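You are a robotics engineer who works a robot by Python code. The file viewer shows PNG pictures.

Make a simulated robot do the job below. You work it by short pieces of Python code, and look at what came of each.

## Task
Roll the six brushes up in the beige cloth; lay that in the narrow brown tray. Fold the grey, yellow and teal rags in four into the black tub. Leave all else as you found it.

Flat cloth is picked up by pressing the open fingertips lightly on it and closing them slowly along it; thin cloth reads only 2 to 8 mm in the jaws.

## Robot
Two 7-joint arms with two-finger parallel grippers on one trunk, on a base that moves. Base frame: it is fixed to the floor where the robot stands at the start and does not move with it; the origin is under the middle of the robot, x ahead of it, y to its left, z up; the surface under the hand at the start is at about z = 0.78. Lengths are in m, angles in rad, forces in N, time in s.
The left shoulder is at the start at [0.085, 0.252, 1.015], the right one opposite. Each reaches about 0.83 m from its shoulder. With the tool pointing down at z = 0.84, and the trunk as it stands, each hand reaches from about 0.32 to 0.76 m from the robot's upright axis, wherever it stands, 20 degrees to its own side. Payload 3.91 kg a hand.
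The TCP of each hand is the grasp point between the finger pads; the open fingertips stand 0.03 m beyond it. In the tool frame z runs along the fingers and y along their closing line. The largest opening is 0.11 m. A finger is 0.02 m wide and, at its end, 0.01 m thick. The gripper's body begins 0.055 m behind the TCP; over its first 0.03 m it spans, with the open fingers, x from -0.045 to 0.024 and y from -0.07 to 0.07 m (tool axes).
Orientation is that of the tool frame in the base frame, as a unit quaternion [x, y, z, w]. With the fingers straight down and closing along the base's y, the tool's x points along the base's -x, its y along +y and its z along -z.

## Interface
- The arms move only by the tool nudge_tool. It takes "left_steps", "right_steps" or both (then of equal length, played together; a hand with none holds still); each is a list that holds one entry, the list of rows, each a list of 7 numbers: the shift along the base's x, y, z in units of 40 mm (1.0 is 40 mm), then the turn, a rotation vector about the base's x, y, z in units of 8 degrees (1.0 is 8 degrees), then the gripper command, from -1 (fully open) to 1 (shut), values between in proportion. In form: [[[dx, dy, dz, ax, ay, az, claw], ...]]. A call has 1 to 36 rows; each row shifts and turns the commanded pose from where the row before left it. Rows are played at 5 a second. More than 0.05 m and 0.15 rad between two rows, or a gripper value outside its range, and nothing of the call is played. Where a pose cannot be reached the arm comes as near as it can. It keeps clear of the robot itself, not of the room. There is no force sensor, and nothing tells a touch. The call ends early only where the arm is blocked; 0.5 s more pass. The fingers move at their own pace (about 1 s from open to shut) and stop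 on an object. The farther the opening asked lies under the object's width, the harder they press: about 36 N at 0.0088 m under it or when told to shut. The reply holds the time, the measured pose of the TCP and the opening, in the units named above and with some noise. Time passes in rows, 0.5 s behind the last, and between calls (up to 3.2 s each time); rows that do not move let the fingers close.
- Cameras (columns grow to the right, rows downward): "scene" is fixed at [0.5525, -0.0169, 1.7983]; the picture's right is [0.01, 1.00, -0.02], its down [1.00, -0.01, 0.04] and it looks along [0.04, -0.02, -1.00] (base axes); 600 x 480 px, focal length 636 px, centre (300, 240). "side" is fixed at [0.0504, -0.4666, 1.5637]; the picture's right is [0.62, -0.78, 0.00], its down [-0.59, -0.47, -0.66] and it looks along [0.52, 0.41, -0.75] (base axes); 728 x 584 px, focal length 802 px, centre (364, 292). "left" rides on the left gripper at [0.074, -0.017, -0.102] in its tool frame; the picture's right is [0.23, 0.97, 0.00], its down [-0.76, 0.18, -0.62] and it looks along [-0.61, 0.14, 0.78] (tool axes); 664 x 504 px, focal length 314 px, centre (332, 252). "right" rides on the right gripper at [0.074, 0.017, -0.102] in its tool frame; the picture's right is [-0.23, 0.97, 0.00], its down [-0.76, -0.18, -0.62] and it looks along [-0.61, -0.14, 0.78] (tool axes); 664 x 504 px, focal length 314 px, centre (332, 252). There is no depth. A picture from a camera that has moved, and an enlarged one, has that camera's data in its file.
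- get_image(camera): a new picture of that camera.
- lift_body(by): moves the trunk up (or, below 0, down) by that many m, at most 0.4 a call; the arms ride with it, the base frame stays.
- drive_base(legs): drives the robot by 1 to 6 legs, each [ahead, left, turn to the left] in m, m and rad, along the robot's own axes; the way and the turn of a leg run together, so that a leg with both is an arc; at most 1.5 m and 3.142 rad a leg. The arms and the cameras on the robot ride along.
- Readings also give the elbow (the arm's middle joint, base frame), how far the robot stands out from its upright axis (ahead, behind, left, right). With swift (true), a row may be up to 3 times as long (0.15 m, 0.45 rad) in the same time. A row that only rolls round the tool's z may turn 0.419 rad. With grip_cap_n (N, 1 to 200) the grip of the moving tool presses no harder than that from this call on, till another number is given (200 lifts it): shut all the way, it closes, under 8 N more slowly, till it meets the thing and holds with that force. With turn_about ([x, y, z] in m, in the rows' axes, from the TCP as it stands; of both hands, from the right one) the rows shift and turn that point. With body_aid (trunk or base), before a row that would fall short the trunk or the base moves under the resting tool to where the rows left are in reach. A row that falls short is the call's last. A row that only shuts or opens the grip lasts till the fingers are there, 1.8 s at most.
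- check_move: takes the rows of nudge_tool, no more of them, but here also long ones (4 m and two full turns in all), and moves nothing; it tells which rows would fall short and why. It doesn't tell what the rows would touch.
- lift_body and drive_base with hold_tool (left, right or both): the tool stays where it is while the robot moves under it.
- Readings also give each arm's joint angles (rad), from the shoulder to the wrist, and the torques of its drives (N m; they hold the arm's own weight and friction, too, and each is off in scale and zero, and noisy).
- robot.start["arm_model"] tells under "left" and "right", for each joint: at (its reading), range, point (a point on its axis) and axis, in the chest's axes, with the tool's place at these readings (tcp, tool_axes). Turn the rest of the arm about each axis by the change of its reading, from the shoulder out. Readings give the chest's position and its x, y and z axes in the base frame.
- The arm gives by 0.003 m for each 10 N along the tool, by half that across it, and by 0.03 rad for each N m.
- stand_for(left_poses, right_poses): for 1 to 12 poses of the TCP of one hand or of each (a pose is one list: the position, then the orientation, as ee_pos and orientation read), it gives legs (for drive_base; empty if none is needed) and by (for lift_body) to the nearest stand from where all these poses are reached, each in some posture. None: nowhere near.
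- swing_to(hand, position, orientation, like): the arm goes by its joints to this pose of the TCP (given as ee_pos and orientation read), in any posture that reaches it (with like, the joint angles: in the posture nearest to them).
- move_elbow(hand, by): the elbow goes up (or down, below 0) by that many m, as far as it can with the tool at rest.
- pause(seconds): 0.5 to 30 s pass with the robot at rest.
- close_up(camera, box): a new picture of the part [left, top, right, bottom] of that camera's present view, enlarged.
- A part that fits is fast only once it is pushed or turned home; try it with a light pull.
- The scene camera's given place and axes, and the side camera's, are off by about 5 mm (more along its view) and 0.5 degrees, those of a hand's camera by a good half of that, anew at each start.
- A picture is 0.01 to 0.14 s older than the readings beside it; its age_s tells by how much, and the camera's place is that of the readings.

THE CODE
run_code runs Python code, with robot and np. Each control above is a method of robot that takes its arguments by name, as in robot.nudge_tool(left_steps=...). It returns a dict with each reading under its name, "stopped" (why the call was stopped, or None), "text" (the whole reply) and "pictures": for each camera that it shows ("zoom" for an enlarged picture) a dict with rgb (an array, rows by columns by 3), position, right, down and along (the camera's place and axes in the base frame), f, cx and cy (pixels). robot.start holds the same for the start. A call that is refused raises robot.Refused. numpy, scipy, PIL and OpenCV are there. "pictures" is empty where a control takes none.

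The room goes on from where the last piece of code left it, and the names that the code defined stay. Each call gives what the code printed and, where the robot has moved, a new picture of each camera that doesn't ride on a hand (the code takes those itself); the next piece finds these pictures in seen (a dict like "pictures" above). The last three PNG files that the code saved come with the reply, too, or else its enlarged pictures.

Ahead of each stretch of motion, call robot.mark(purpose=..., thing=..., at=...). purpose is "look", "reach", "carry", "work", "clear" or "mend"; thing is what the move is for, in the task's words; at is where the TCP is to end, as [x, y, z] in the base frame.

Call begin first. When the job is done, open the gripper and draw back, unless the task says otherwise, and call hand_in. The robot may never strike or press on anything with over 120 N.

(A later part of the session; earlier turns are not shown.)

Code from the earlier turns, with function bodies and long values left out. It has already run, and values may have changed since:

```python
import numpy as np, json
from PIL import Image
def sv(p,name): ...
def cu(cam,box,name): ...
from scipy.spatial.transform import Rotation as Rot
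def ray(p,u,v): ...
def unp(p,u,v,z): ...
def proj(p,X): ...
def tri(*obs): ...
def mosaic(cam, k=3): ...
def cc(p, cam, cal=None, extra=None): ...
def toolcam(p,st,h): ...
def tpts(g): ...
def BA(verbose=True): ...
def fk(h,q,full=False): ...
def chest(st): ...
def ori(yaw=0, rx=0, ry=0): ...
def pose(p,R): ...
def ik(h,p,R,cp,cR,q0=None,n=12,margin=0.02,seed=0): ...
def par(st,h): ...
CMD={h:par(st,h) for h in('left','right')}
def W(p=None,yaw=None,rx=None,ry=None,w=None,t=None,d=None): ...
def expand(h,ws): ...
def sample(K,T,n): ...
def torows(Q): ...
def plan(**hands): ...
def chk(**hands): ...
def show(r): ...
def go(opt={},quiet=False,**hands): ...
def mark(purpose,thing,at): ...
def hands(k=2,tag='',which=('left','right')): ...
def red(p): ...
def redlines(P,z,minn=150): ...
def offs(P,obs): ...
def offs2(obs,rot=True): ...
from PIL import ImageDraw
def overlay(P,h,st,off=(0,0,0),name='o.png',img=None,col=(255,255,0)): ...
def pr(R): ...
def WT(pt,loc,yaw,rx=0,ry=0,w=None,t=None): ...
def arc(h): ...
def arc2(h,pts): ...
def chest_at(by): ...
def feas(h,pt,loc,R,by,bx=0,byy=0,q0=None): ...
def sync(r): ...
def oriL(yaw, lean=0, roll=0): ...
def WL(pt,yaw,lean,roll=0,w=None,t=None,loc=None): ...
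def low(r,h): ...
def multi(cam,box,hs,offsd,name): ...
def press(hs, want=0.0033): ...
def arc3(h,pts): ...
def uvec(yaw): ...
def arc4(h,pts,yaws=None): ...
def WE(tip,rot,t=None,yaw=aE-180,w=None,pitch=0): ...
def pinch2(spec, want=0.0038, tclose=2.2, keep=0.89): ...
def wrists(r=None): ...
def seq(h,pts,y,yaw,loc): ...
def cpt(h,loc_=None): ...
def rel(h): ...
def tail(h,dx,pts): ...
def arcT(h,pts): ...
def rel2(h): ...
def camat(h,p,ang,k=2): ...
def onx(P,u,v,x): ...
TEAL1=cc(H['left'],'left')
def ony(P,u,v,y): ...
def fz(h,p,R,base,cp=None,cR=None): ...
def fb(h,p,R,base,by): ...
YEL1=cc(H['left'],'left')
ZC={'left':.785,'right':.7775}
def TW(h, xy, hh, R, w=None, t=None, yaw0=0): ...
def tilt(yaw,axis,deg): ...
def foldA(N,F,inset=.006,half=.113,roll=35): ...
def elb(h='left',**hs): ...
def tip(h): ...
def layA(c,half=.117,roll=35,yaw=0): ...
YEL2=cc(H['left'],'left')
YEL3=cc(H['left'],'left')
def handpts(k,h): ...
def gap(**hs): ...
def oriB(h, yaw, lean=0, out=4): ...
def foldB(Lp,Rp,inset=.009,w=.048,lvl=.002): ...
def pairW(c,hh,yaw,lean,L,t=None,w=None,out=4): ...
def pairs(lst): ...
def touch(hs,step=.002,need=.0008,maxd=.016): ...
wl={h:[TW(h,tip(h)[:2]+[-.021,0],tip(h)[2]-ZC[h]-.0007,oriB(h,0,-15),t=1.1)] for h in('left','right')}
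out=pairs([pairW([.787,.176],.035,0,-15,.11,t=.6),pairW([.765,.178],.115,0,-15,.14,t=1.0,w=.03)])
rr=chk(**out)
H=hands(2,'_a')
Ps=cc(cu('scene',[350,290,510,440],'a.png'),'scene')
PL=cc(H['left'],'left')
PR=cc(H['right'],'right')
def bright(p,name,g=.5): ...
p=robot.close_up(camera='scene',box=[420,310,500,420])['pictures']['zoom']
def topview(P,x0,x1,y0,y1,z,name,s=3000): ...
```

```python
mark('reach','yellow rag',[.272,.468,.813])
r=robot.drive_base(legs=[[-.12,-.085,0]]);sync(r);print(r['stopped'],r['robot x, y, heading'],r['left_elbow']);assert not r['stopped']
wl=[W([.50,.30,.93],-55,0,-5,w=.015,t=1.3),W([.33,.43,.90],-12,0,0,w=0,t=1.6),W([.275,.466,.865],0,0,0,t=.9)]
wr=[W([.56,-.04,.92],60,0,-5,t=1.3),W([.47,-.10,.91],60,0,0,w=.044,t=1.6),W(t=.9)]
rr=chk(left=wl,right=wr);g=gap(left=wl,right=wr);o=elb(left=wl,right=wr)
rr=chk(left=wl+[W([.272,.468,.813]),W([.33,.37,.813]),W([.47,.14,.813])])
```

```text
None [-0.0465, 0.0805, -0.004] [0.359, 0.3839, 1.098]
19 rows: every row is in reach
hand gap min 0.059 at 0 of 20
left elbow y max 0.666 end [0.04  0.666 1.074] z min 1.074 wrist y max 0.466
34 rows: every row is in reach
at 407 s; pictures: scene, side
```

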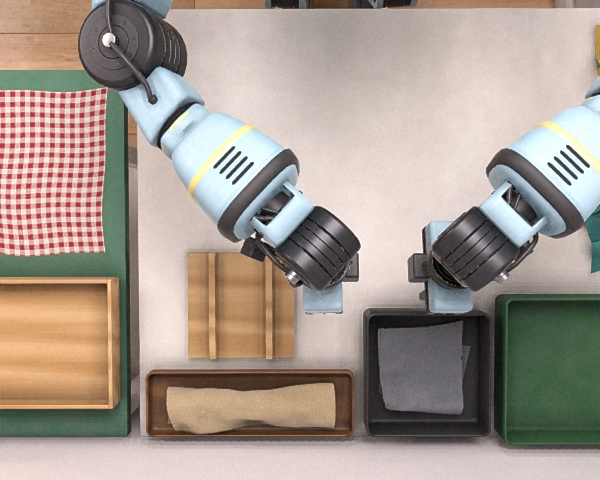

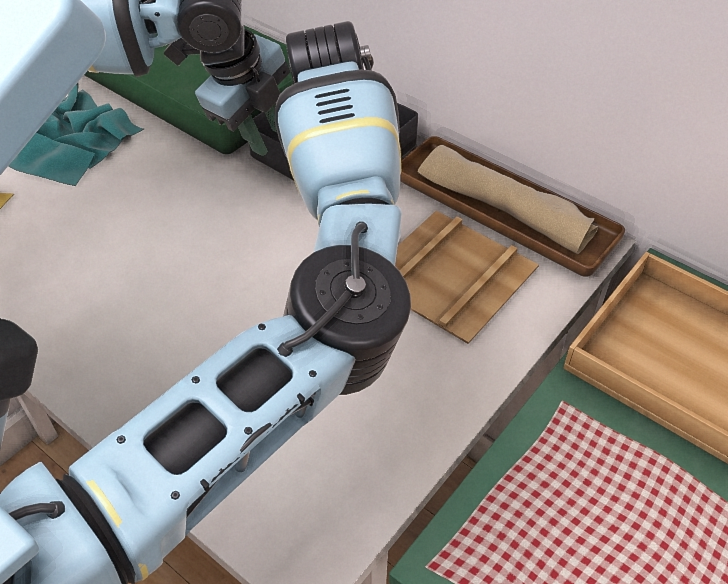

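```python
def dragR(yaw,t):  # wrist leads toward -closing axis
    return Rot.from_euler('z',yaw,degrees=True)*Rot.from_euler('x',t,degrees=True)*ori(0,0,0)
for yw,tl in[(20,25),(25,35),(30,42)]:
    Rd=dragR(yw,tl)
    wl=[W([.50,.28,.93],-45,10,-5,w=.015,t=1.3),TW('left',[.33,.42],.085,dragR(yw-12,tl-5),w=0,t=1.6),TW('left',[.272,.472],.04,Rd,t=.9)]
    print(yw,tl);o=elb(left=wl+[TW('left',[.27,.474],.004,Rd)]);rr=chk(left=wl+[TW('left',[.27,.474],.004,Rd),TW('left',[.33,.37],.004,Rd),TW('left',[.47,.14],.002,dragR(yw,10))])
```

```text
20 25
left elbow y max 0.645 end [0.149 0.644 1.065] z min 1.065 wrist y max 0.387
40 rows: every row is in reach
25 35
left elbow y max 0.625 end [0.193 0.623 1.064] z min 1.064 wrist y max 0.36
39 rows: every row is in reach
30 42
left elbow y max 0.606 end [0.225 0.603 1.077] z min 1.077 wrist y max 0.347
40 rows: every row is in reach
at 407 s; pictures: scene, side
```

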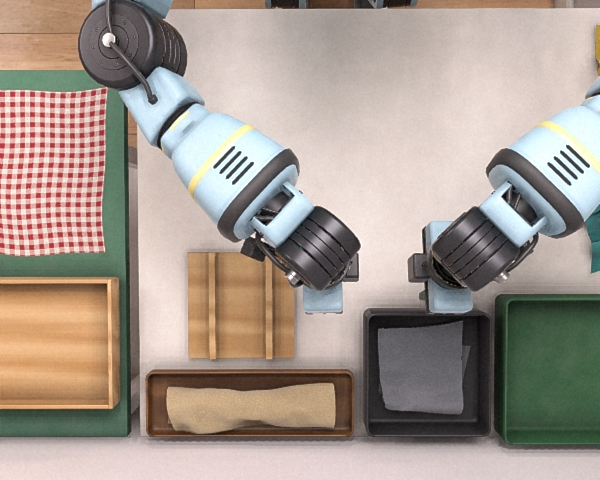

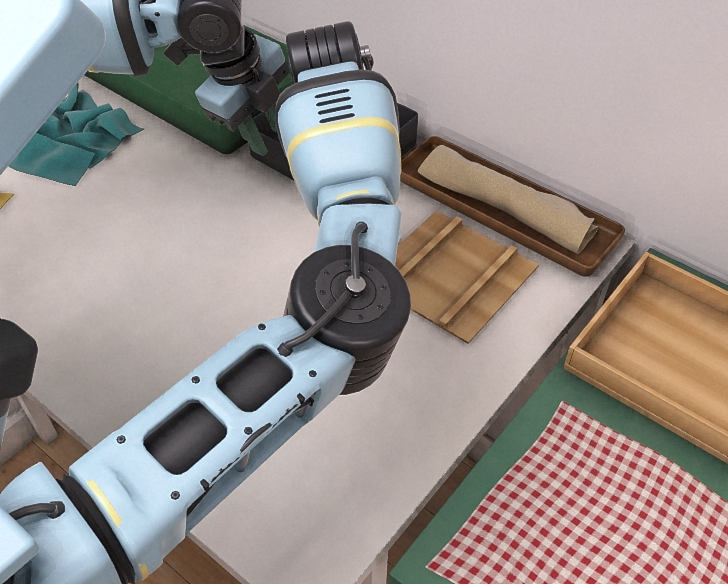

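```python
Rd=dragR(28,38)
wl=[W([.50,.27,.93],-45,12,-3,w=.015,t=1.3),TW('left',[.35,.40],.085,dragR(12,33),w=0,t=1.6)]
wr=[W([.56,-.04,.92],75,0,-5,t=1.3),W([.47,-.10,.91],70,0,0,w=.044,t=1.6)]
rr=chk(left=wl,right=wr);g=gap(left=wl,right=wr);o=elb(left=wl,right=wr);assert 'every row' in rr['text']
r=go(left=wl,right=wr);print(r['left_elbow'],r['stands out'])
wl=[TW('left',[.272,.472],.035,Rd,t=1.2)];o=elb(left=wl);assert o[:,1].max()<.635
r=go(left=wl);print(r['left_elbow'],r['stands out'])
H=hands(2,'_a',('left',));YEL4=cc(H['left'],'left');topview(YEL4,.20,.50,.40,.70,.785,'b.png')
```

```text
18 rows: every row is in reach
hand gap min 0.059 at 0 of 19
left elbow y max 0.567 end [0.265 0.567 1.105] z min 1.099 wrist y max 0.283
left [0.3539 0.3836 0.8944] ang [13.9 32.2  7.5] w 0.0 err mm [ 0.5 -0.4 -0.8] deg [-0.1 -0.  -0.3] tq [15.22, -4.69, 8.89, -1.42, -0.1, -0.45, -0.04]
right [ 0.4699 -0.1001  0.9098] ang [69.6 -0.1  0.1] w 0.0443 err mm [-0.1 -0.1 -0.2] deg [-0.1  0.1 -0.4] tq [19.31, -0.86, 9.58, 1.31, -0.15, 0.05, -0.28]
t 411.6 stopped None chest [0.0121, 0.0797, 1.0868]
[0.267, 0.556, 1.1462] [0.58, 0.31, 0.55, 0.5]
left elbow y max 0.61 end [0.212 0.61  1.11 ] z min 1.11 wrist y max 0.352
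left [0.2809 0.4557 0.8436] ang [34.2 32.9 20.1] w 0.0 err mm [ 0.2  0.  -0. ] deg [ 0.1 -0.1  0.1] tq [12.26, -4.83, 7.88, -0.09, 0.0, -0.54, -0.01]
right [ 0.47   -0.1001  0.9097] ang [69.6 -0.1  0.1] w 0.0443 err mm [ 0.  -0.1 -0.3] deg [-0.1  0.1 -0.4] tq [19.15, -0.53, 8.83, 1.51, -0.17, 0.12, -0.3]
t 413.4 stopped None chest [0.0121, 0.0797, 1.0869]
[0.2118, 0.6099, 1.1099] [0.58, 0.31, 0.6, 0.5]
at 413 s; pictures: scene, side, left_a.png, b.png
```

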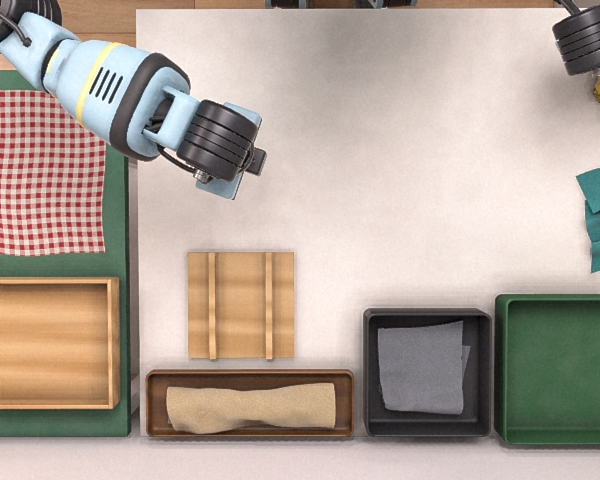

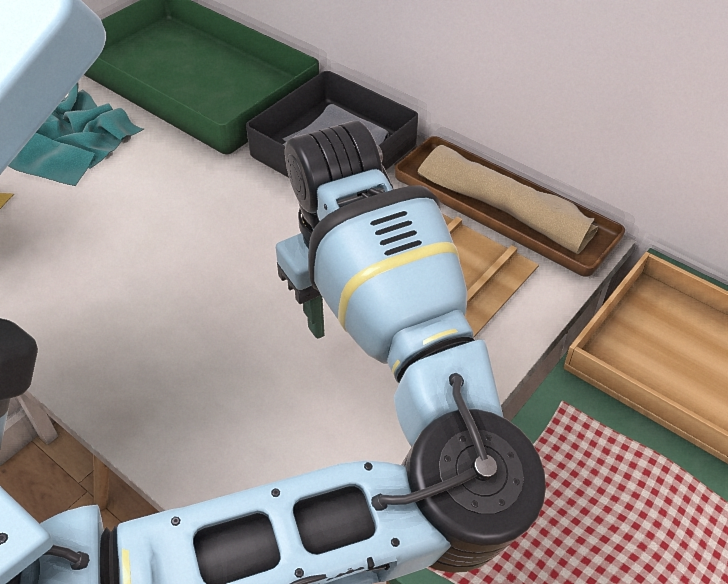

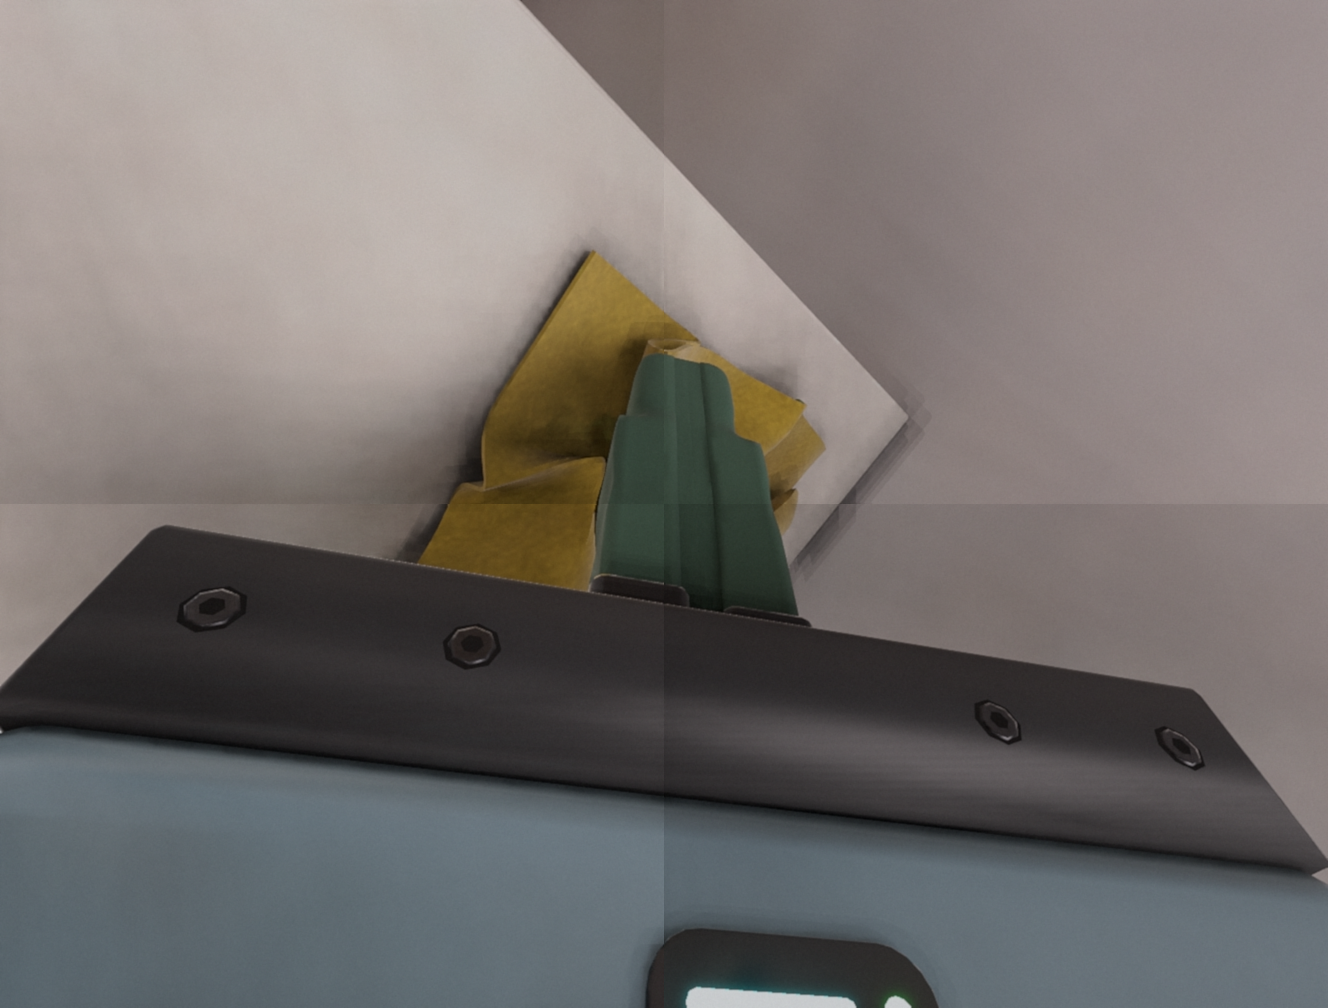

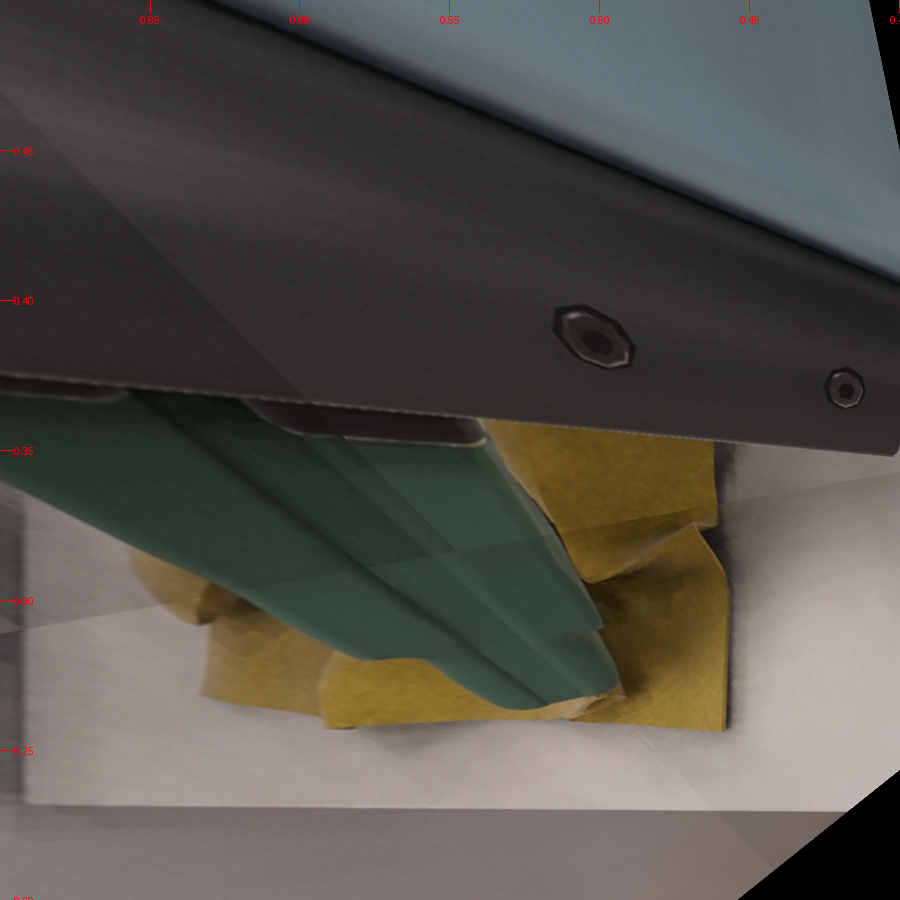

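```python
lc=np.array([0,-.009,0])
def DW(xy,dz,yaw,tl,t=None):
    R=dragR(yaw,tl);o_=R.apply(lc);return TW('left',np.array(xy)-o_[:2],dz-o_[2],R,t=t)
wl=[DW([.275,.465],.008,28,38,t=.6),DW([.275,.465],-.0025,28,38,t=.6)];o=elb(left=wl)
r=go(left=wl);pr_=r['left_ee_pos'][2]-CMD['left'][2];print(pr_);assert .0008<pr_<.005
wl=[DW([.30,.425],-.002,30,38,t=1.0),DW([.365,.32],-.002,32,34,t=1.6)]
rr=chk(left=wl);assert 'every row' in rr['text'];mark('work','yellow rag',[.47,.14,.813]);r=go(left=wl)
H=hands(2,'_a',('left',));Ps=cc(cu('scene',[400,0,600,200],'a.png'),'scene')
```

```text
left elbow y max 0.61 end [0.222 0.604 1.097] z min 1.097 wrist y max 0.352
left [0.2806 0.4546 0.814 ] ang [34.3 33.  20.3] w 0.0 err mm [ 0.3 -0.4  2.3] deg [ 0.1 -0.   0.2] tq [10.93, -4.52, 7.18, 0.65, -0.16, 0.36, 0.04]
right [ 0.4698 -0.1002  0.9099] ang [69.6 -0.1  0.1] w 0.0443 err mm [-0.2 -0.2 -0.1] deg [-0.1  0.1 -0.4] tq [19.16, -0.27, 9.56, 1.8, -0.16, 0.11, -0.3]
t 414.7 stopped None chest [0.0118, 0.0794, 1.087]
0.002318724113867243
13 rows: every row is in reach
left [0.3702 0.3118 0.8153] ang [37.1 28.7 20. ] w 0.0 err mm [ 0.3 -0.3  2.4] deg [ 0.4  0.3 -0. ] tq [15.08, -3.06, 8.02, -0.91, -0.36, 0.84, -0.03]
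right [ 0.4696 -0.1001  0.91  ] ang [69.6 -0.1  0.1] w 0.0443 err mm [-0.4 -0.1  0. ] deg [-0.1  0.1 -0.4] tq [19.07, -0.3, 9.23, 1.28, 0.0, 0.07, -0.23]
t 417.7 stopped None chest [0.0118, 0.0793, 1.0854]
at 418 s; pictures: scene, side, left_a.png, a.png
```

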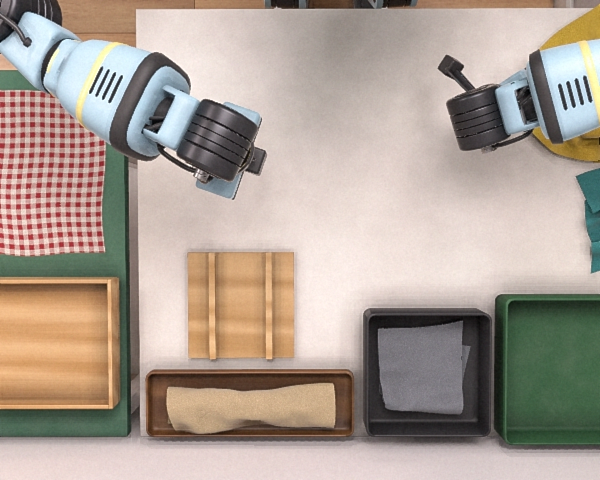

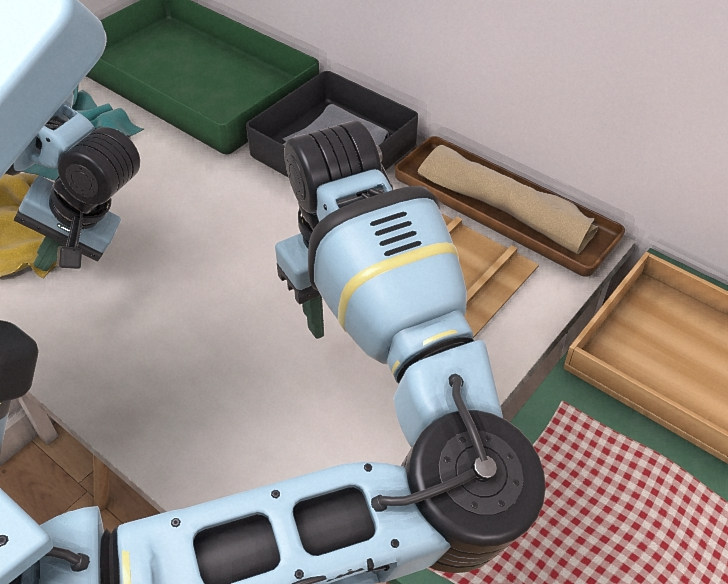

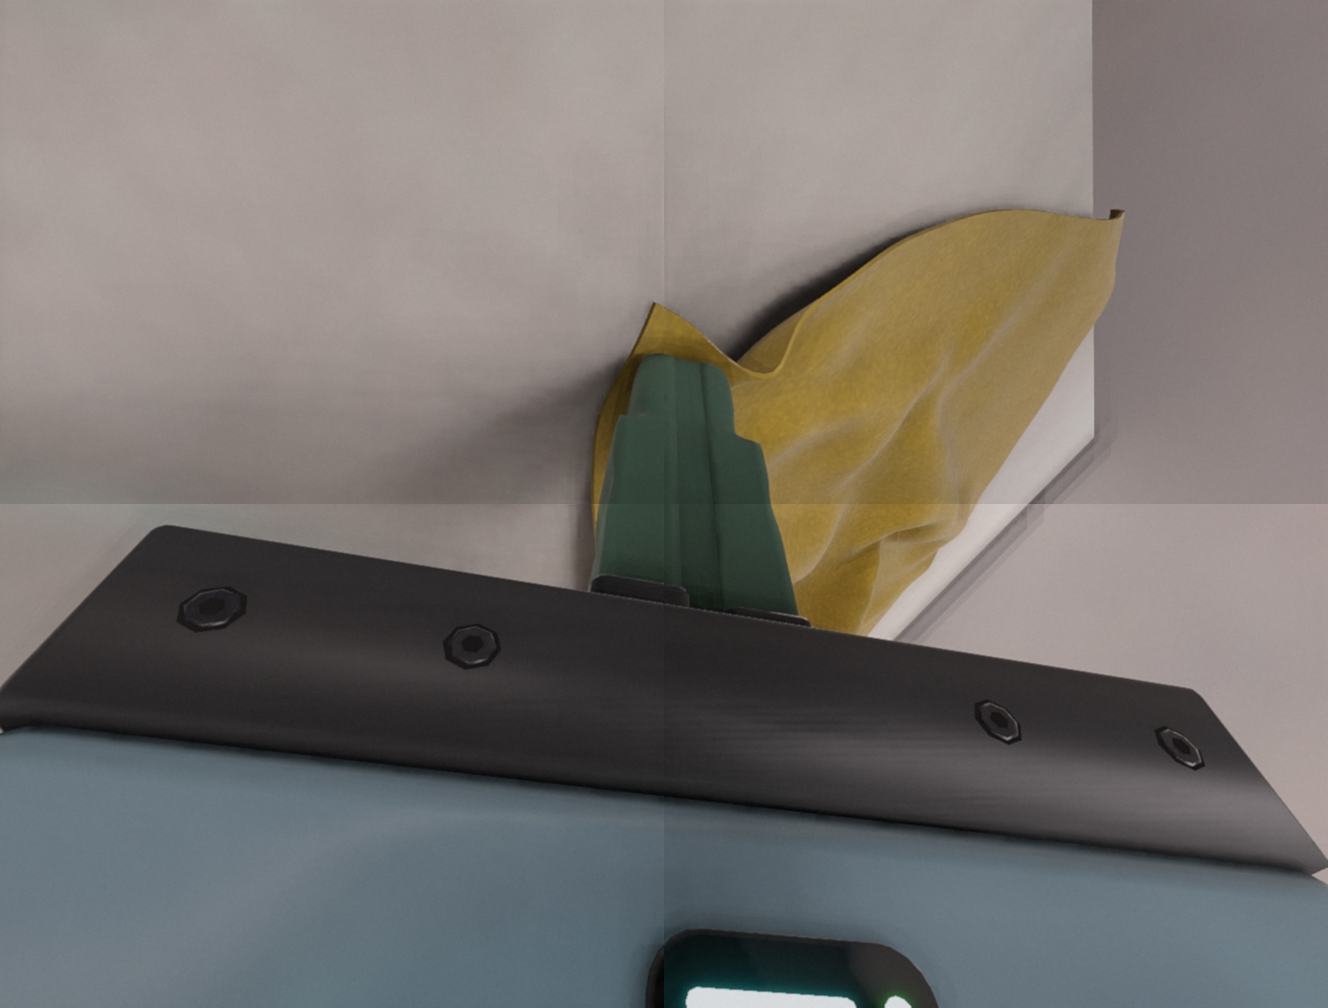

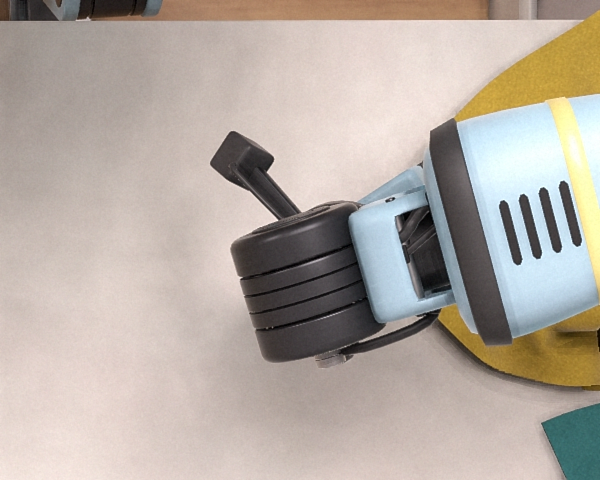

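```python
wl=[DW([.43,.23],-.002,48,26,t=1.6),DW([.485,.13],-.002,62,16,t=1.7)]
wr=[W([.45,-.13,.915],t=1.6),W([.44,-.16,.92],t=1.7)]
rr=chk(left=wl,right=wr);g=gap(left=wl,right=wr);assert 'every row' in rr['text'] and g>.03;r=go(left=wl,right=wr)
H=hands(2,'_a',('left',));Ps=cc(cu('scene',[340,0,600,220],'a.png'),'scene')
```

```text
17 rows: every row is in reach
hand gap min 0.145 at 17 of 18
left [0.4846 0.1301 0.8175] ang [62.8  7.6 14.2] w 0.0 err mm [-0.1 -0.1  3.2] deg [ 0.1 -0.  -0.1] tq [17.88, -2.19, 7.31, -1.27, -0.19, 0.63, -0.01]
right [ 0.4408 -0.1595  0.9193] ang [69.6 -0.1  0.1] w 0.0443 err mm [ 0.8  0.5 -0.7] deg [-0.1  0.1 -0.4] tq [16.75, -0.22, 8.92, 1.02, -0.09, 0.16, -0.26]
t 422.1 stopped None chest [0.0115, 0.0796, 1.0862]
at 422 s; pictures: scene, side, left_a.png, a.png
```

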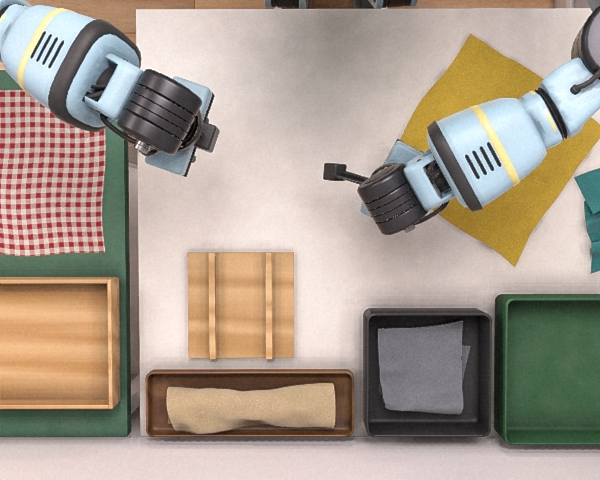

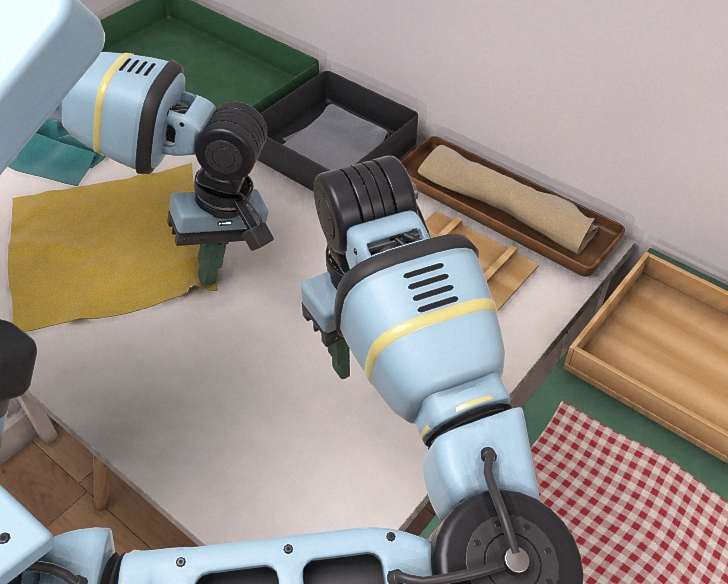

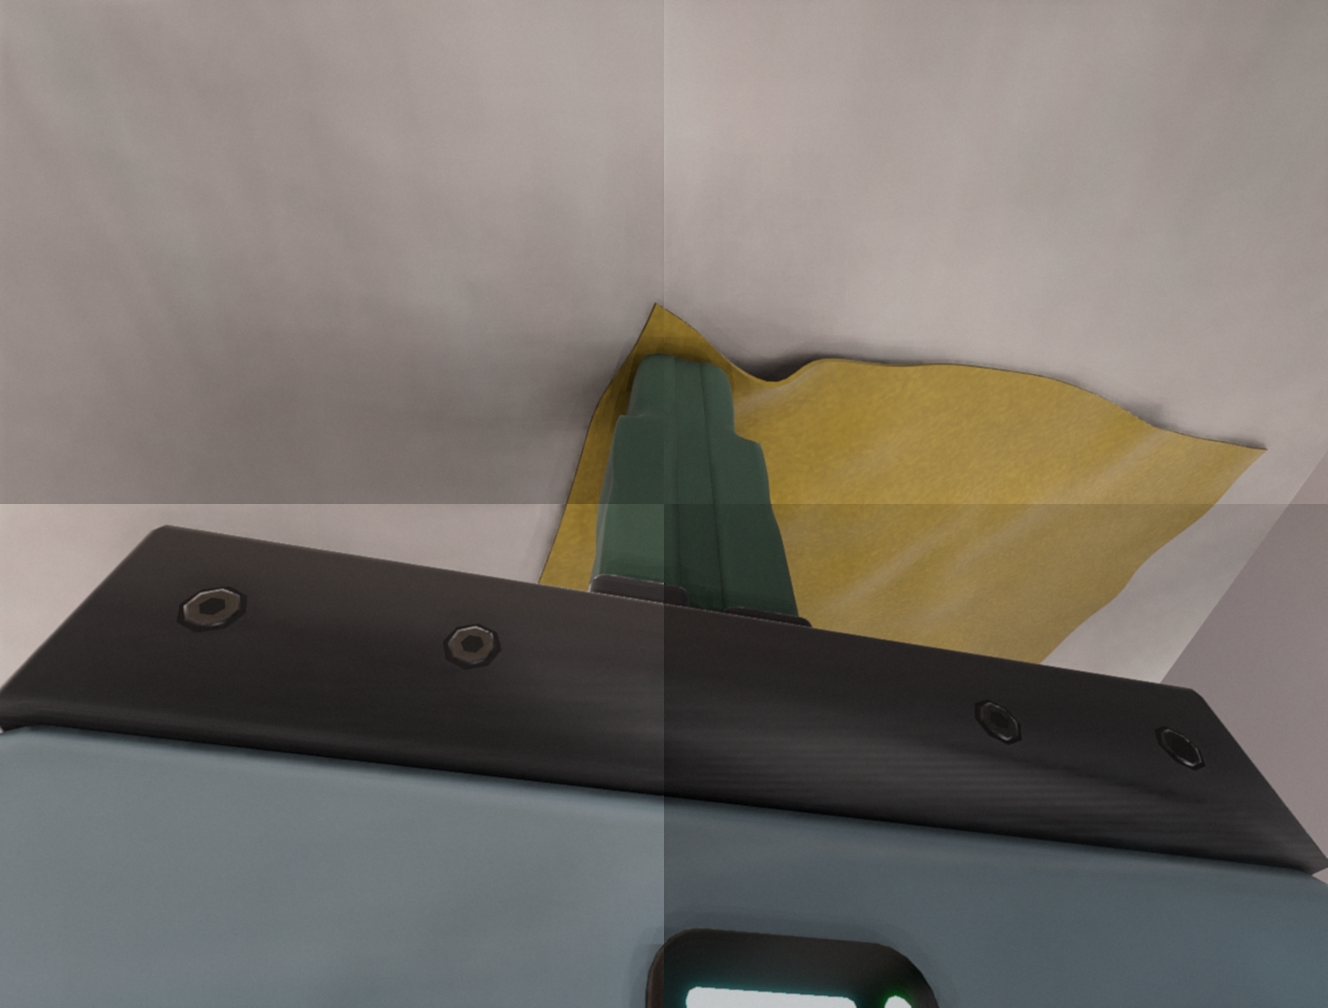

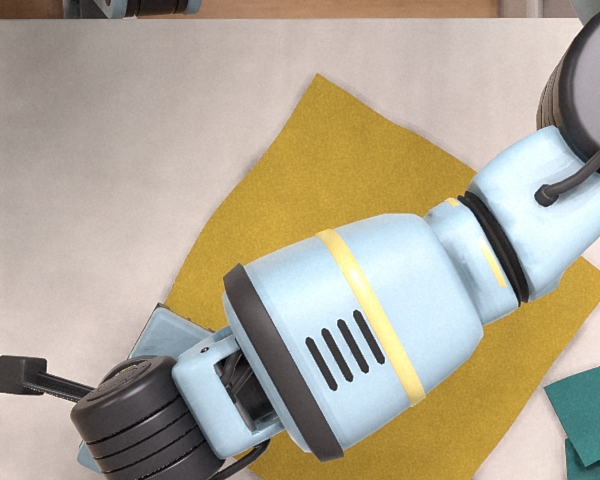

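```python
wl=[DW([.487,.015],-.0015,68,6,t=1.8)]
wr=[W([.50,-.21,.925],40,0,0,t=1.8)]
rr=chk(left=wl,right=wr);g=gap(left=wl,right=wr);assert 'every row' in rr['text'] and g>.03;r=go(left=wl,right=wr)
Ps=cc(cu('scene',[280,0,600,300],'a.png'),'scene');Pd=cc(cu('side',[0,160,360,420],'b.png'),'side')
```

```text
9 rows: every row is in reach
hand gap min 0.072 at 9 of 10
left [0.4822 0.0171 0.817 ] ang [68.2  2.4  5.2] w 0.0 err mm [ 0.6 -0.1  2.7] deg [ 0.2 -0.3  0. ] tq [17.91, -2.93, 7.54, -0.96, -0.04, 0.37, 0.0]
right [ 0.5011 -0.2094  0.925 ] ang [40.  0.  0.] w 0.0443 err mm [1.1 0.6 0. ] deg [ 0.  0. -0.] tq [18.76, 0.19, 9.56, 1.82, -0.18, 0.08, -0.17]
t 424.3 stopped None chest [0.0118, 0.0794, 1.0854]
at 424 s; pictures: scene, side, a.png, b.png
```

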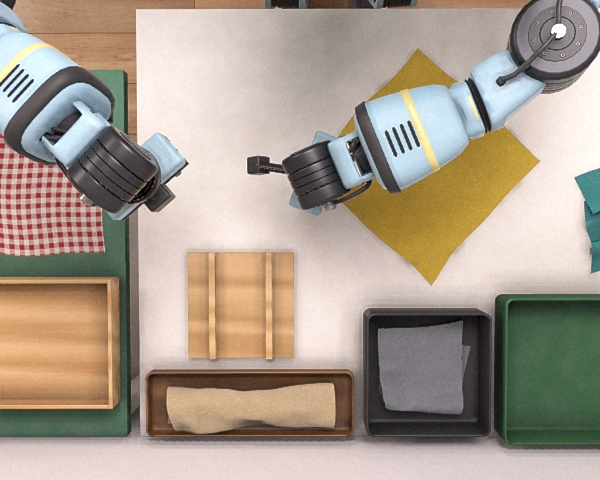

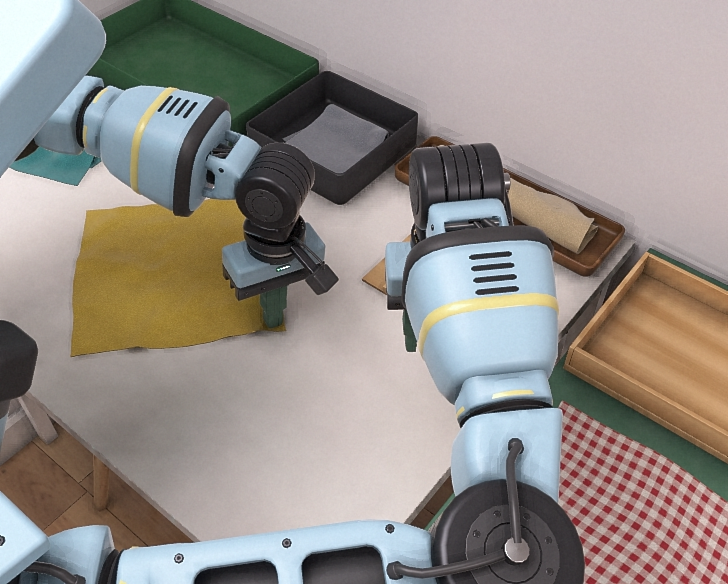

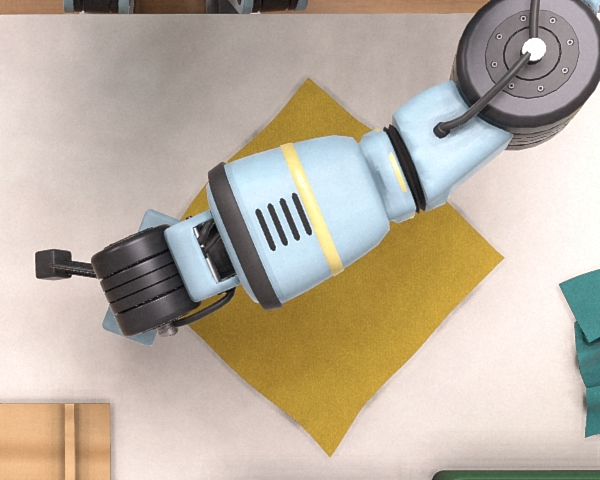

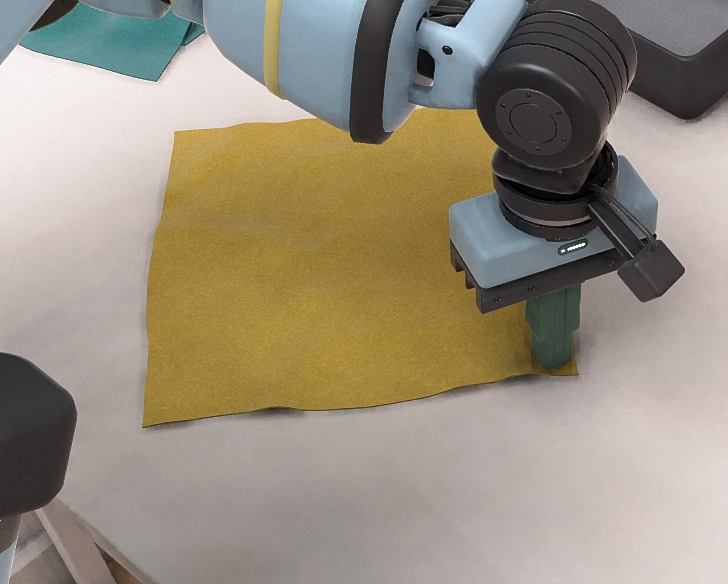

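```python
Y=dict(NL=unp(Ps,307,77,.781),FL=unp(Ps,505,257,.781),FR=unp(Ps,331,458,.781),NR=unp(Pd,579,375,.781))
print(Y,unp(Pd,143,427,.781),unp(Pd,175,131,.781))
ks=['NL','FL','FR','NR']
for i in range(4):d=Y[ks[(i+1)%4]]-Y[ks[i]];print(ks[i],ks[(i+1)%4],np.linalg.norm(d).round(4),np.degrees(np.arctan2(d[1],d[0])).round(1))
eL=np.array([unp(Pd,*uv,.781) for uv in[(143,427),(147,370),(146,310),(151,265),(160,220),(169,175),(175,131)]]);print(eL.round(4))
eR=np.array([unp(Ps,*uv,.781) for uv in[(182,328),(215,355),(245,380),(275,402),(303,428),(331,458)]]);print(eR.round(4))
def onedge(E,m):
    # point of the edge polyline nearest to m
    best=None
    for a,b in zip(E[:-1],E[1:]):
        t=np.clip((m-a)@(b-a)/((b-a)@(b-a)),0,1);p=a+t*(b-a)
        if best is None or np.linalg.norm(p-m)<np.linalg.norm(best-m):best=p
    return best
N=onedge(eL,(Y['NL']+Y['FL'])/2);F=onedge(np.vstack([Y['NR'],eR]),(Y['NR']+Y['FR'])/2);print(N,F,np.linalg.norm(N-F))
FA,e,u,yaw=foldA(N,F,inset=.007);print(yaw)
wl=[W(d=[0,0,.03],t=.5),W([.43,.14,.885],20,0,0,w=.03,t=1.5),dict(FA['left']['pre'][0],t=1.9)]
wr=[W(t=.5),W([.545,-.14,.915],10,0,0,t=1.5),dict(FA['right']['pre'][0],t=1.9)]
g=gap(left=wl,right=wr);o=elb(left=wl,right=wr);rr=chk(left=wl+FA['left']['down'],right=wr+FA['right']['down'])
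```

```text
{'NL': array([0.2868, 0.176 , 0.781 ]), 'FL': array([0.467 , 0.3718, 0.781 ]), 'FR': array([0.6654, 0.1974, 0.781 ]), 'NR': array([ 0.4797, -0.0036,  0.781 ])} [0.2868 0.1769 0.781 ] [0.467 0.37  0.781]
NL FL 0.2661 47.4
FL FR 0.2642 -41.3
FR NR 0.2736 -132.7
NR NL 0.2635 137.1
[[0.2868 0.1769 0.781 ]
 [0.3164 0.2106 0.781 ]
 [0.3474 0.2508 0.781 ]
 [0.3743 0.2798 0.781 ]
 [0.4043 0.3081 0.781 ]
 [0.4358 0.3378 0.781 ]
 [0.467  0.37   0.781 ]]
[[0.5333 0.0495 0.781 ]
 [0.5607 0.0822 0.781 ]
 [0.5861 0.1119 0.781 ]
 [0.6085 0.1417 0.781 ]
 [0.6349 0.1696 0.781 ]
 [0.6654 0.1974 0.781 ]]
[0.3726 0.2779 0.781 ] [0.573  0.0966 0.781 ] 0.27026669515445223
-42.14004477954784
hand gap min 0.055 at 3 of 22
left elbow y max 0.559 end [0.274 0.559 1.094] z min 1.066 wrist y max 0.273
27 rows: every row is in reach
at 424 s; pictures: scene, side
```

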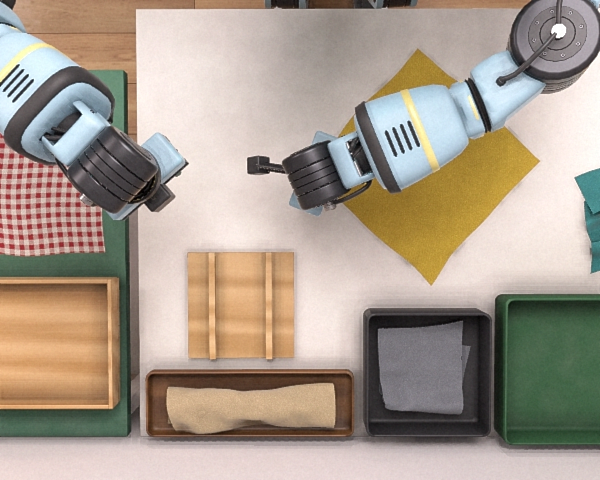

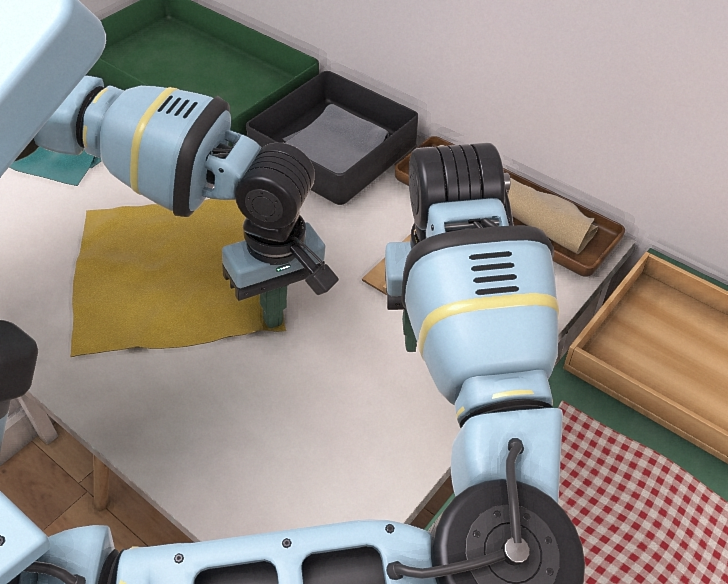

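```python
mark('reach','yellow rag',FA['left']['down'][-1]['p']);r=go(left=wl,right=wr);print(r['left_elbow'])
H=hands(1,'_a');Ps=cc(cu('scene',[280,0,600,300],'a.png'),'scene')
for h in H:
    st=dict(r);st[h+'_ee_pos']=FA[h]['down'][-1]['p']+[0,0,.0025];overlay(cc(H[h],h),h,st,name=h+'_a.png')
```

```text
left [0.3777 0.2735 0.8497] ang [-42.1  -0.3  -0. ] w 0.0432 err mm [-0.1  0.3 -0.3] deg [-0.3 -0.   0. ] tq [16.21, -2.69, 9.53, -0.61, 0.0, -0.02, 0.05]
right [0.5693 0.1013 0.8419] ang [-42.5  -0.1  -0.2] w 0.0443 err mm [ 1.5  0.  -0.6] deg [-0.1 -0.2 -0.3] tq [22.45, -2.5, 6.61, 3.46, -0.08, 0.12, -0.25]
t 428.9 stopped None chest [0.0121, 0.0794, 1.0861]
[0.273, 0.56, 1.094]
at 429 s; pictures: scene, side, a.png, left_a.png, right_a.png
```

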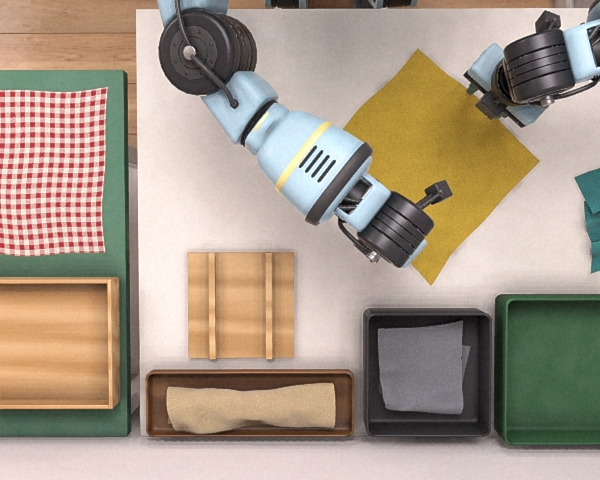

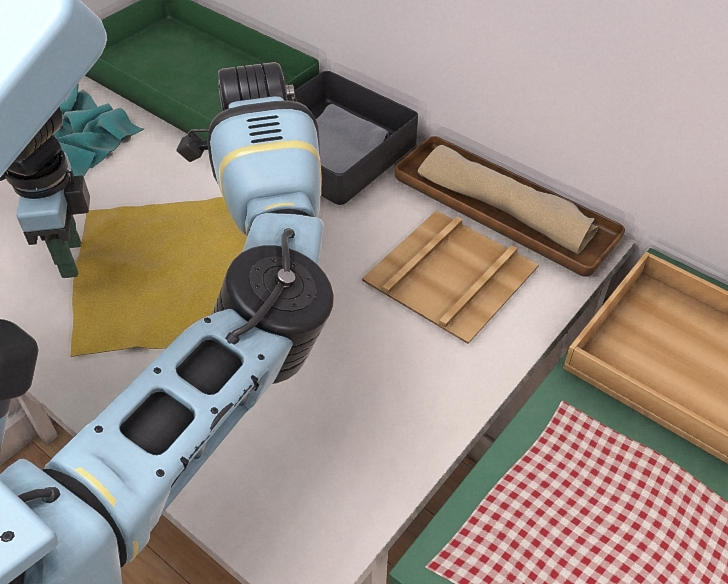

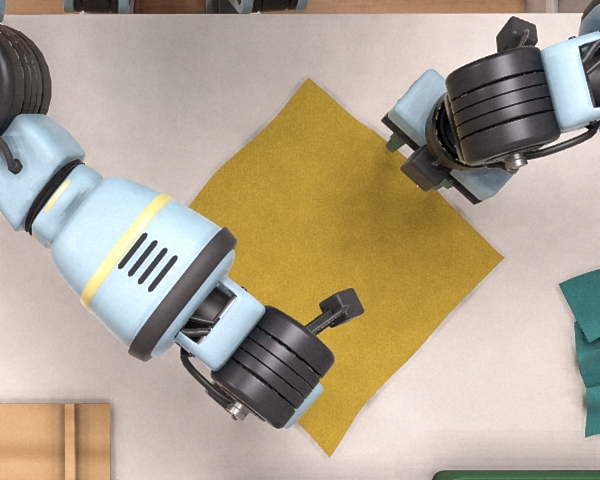

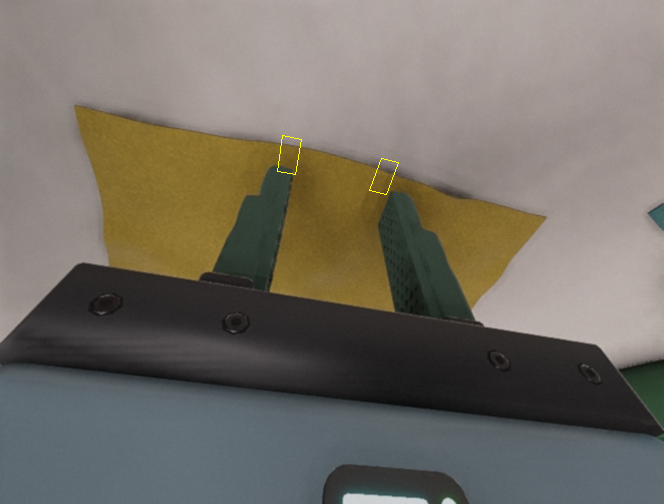

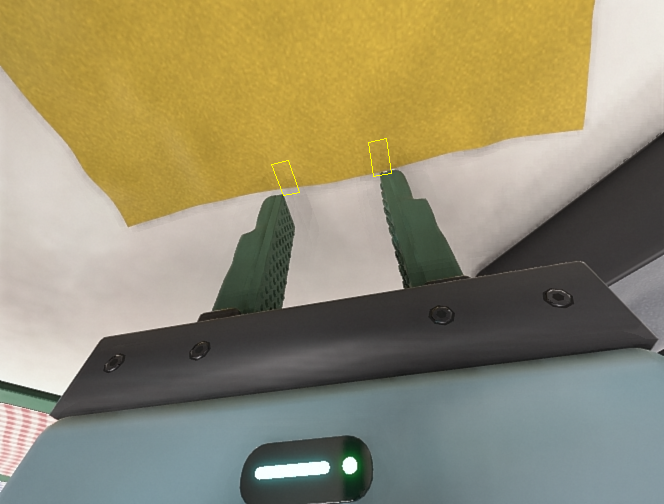

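```python
def midedge(P,c1,c2,em,z):
    a,b,m=[unp(P,*uv,z) for uv in(c1,c2,em)];d=(b-a)/np.linalg.norm(b-a);M=m+d*(((a+b)/2-m)@d);print(a.round(4),b.round(4),np.linalg.norm(a-b).round(4),M.round(4));return M
PL=cc(H['left'],'left');PR=cc(H['right'],'right')
N2=midedge(PL,(75,104),(546,216),(338,156),.785);F2=midedge(PR,(128,226),(584,129),(335,183),.777);print(N,F)
FA,e,u,yaw=foldA(N2,F2,inset=.008)
def layA(c,half=.117,roll=32,yaw=0,sd=-1,P=None):
    # sd -1: sweep to the right (fold ends on the right), +1: to the left
    P=P or {h:tip(h)[:2] for h in CMD}
    L=np.linalg.norm(P['right']-P['left'])-.002;e=np.array([np.cos(np.radians(yaw)),np.sin(np.radians(yaw))]);u=np.array([-e[1],e[0]])*sd;out={};y0=CMD['left'][3];roll=-sd*roll
    c0=(P['left']+P['right'])/2
    for h,sg in(('left',-1),('right',1)):
        q=np.array(c)+e*sg*L/2;p=P[h];R0=ori(yaw,0,0);ym=y0*.65+yaw*.35;pm=c0*.65+np.array(c)*.35+sg*L/2*np.array([np.cos(np.radians(ym)),np.sin(np.radians(ym))])
        out[h]=dict(lift=[TW(h,p,.02,ori(y0,0,0),t=.5),TW(h,pm,half-.01,ori(ym,0,0),t=1.2),TW(h,q,half+.016,R0,t=1.3)],
          lay=[TW(h,q+u*dy,hh,tilt(yaw,e,roll*f),t=t) for dy,hh,f,t in[(.022,half,.15,.6),(.052,half-.03,.4,.5),(.082,half-.06,.65,.5),(.108,.032,.88,.5),(half+.008,.018,1,.5)]],
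          rel=[TW(h,q+u*(half+.012),.019,tilt(yaw,e,roll),w=.028,t=.7),TW(h,q+u*(half+.038),.045,tilt(yaw,e,roll*.8),w=.036,t=.7)])
    return out
PP={h:(FA[h]['down'][-1]['p'])[:2] for h in FA}
for c,yw in[([.40,.07],-25),([.39,.09],-35),([.40,.05],-12)]:
    LA=layA(c,yaw=yw,sd=1,P=PP,roll=30);print(c,yw)
    al={h:FA[h]['down']+LA[h]['lift']+LA[h]['lay']+LA[h]['rel'] for h in LA};rr=chk(**al);o=elb(**al)
```

```text
[0.2887 0.1771 0.785 ] [0.4665 0.3691 0.785 ] 0.2617 [0.3734 0.277  0.785 ]
[ 0.4822 -0.005   0.777 ] [0.6638 0.1937 0.777 ] 0.2691 [0.5735 0.0939 0.777 ]
[0.3726 0.2779 0.781 ] [0.573  0.0966 0.781 ]
[0.4, 0.07] -25
41 rows: right hand would fall short: row 25, 26, 27, 28, 29, 33, 34, 35 (row 25: the arm would meet the robot's body; short by 0.003 m and 0.017 rad; no clear posture reaches the last pose from here; it does with the base 0.141 m ahead and 0.141 to the left; with body_aid the robot looks for a place from which the rows are in reach)
left elbow y max 0.604 end [0.224 0.604 1.067] z min 1.048 wrist y max 0.345
[0.39, 0.09] -35
41 rows: right hand would fall short: row 26, 27, 28, 29, 33, 34, 35 (row 26: the arm would meet the robot's body; short by 0.031 m and 0.087 rad; no clear posture reaches the last pose from here; it does with the base 0.2 m ahead and 0.0 to the left; with body_aid the robot looks for a place from which the rows are in reach)
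left elbow y max 0.599 end [0.231 0.599 1.068] z min 1.05 wrist y max 0.363
[0.4, 0.05] -12
41 rows: right hand would fall short: row 26, 27, 28, 29, 33, 34, 35 (row 26: the arm would meet the robot's body; short by 0.034 m and 0.105 rad; no clear posture reaches the last pose from here; it does with the base 0.141 m ahead and 0.141 to the left; with body_aid the robot looks for a place from which the rows are in reach)
left elbow y max 0.604 end [0.224 0.604 1.072] z min 1.051 wrist y max 0.315
at 429 s; pictures: scene, side
```

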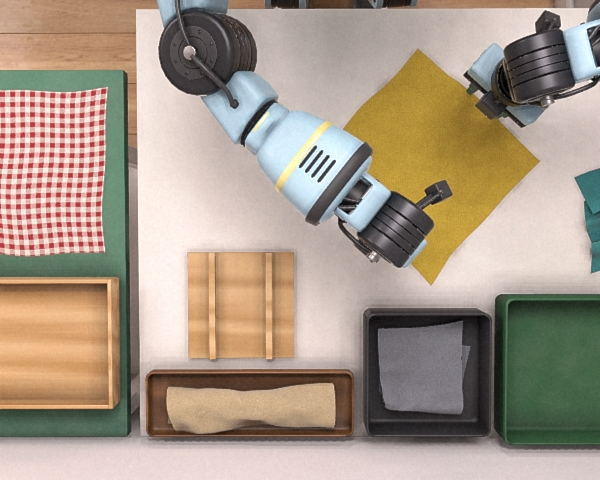

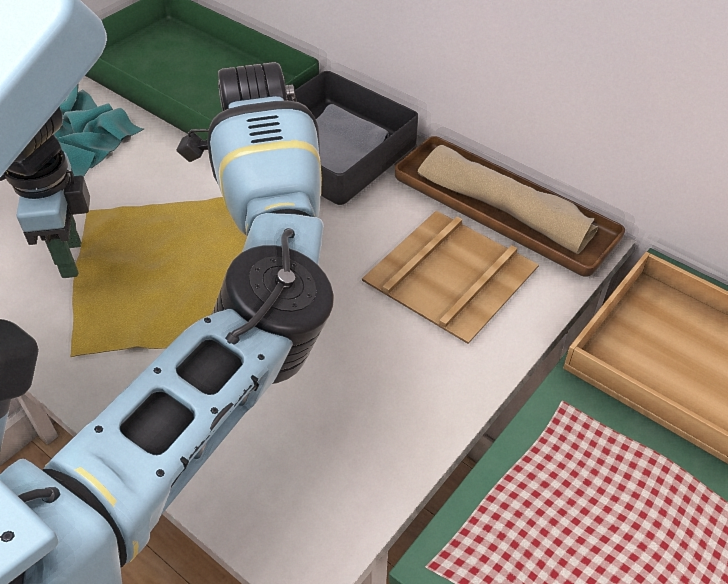

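```python
for c,yw,ro in[([.39,.0],-25,25),([.38,.02],-30,22),([.39,.01],-18,22),([.38,-.02],-25,30)]:
    LA=layA(c,yaw=yw,sd=1,P=PP,roll=ro);print(c,yw,ro)
    al={h:FA[h]['down']+LA[h]['lift']+LA[h]['lay']+LA[h]['rel'] for h in LA};rr=chk(**al)
```

```text
[0.39, 0.0] -25 25
41 rows: right hand would fall short: row 28, 29, 33, 34, 35 (row 28: the arm would meet the robot's body; short by 0.008 m and 0.017 rad; no clear posture reaches the last pose from here; it does with the base 0.1 m ahead and 0.0 to the left; it does with the tool turned by [0.471, -0.227, 0.0] rad about the base axes; with body_aid the robot looks for a place from which the rows are in reach)
[0.38, 0.02] -30 22
41 rows: right hand would fall short: row 29, 33, 34, 35 (row 29: the arm is stretched; short by 0.009 m and 0.017 rad; no clear posture reaches the last pose from here; it does with the base 0.1 m ahead and 0.0 to the left; it does with the tool turned by [0.454, -0.262, 0.0] rad about the base axes; with body_aid the robot looks for a place from which the rows are in reach)
[0.39, 0.01] -18 22
41 rows: right hand would fall short: row 28, 29, 33, 34, 35 (row 28: the arm would meet the robot's body; short by 0.008 m and 0.017 rad; no clear posture reaches the last pose from here; it does with the base 0.1 m ahead and 0.0 to the left; it does with the tool turned by [0.506, -0.157, 0.0] rad about the base axes; with body_aid the robot looks for a place from which the rows are in reach)
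[0.38, -0.02] -25 30
41 rows: right hand would fall short: row 28, 29, 30, 31, 32, 33, 34, 35, 36 (row 28: the arm would meet the robot's body; short by 0.005 m and 0.017 rad; no clear posture reaches the last pose from here; it does with the base 0.1 m ahead and 0.0 to the left; it does with the tool turned by [0.471, -0.227, 0.0] rad about the base axes; with body_aid the robot looks for a place from which the rows are in reach)
at 429 s; pictures: scene, side
```

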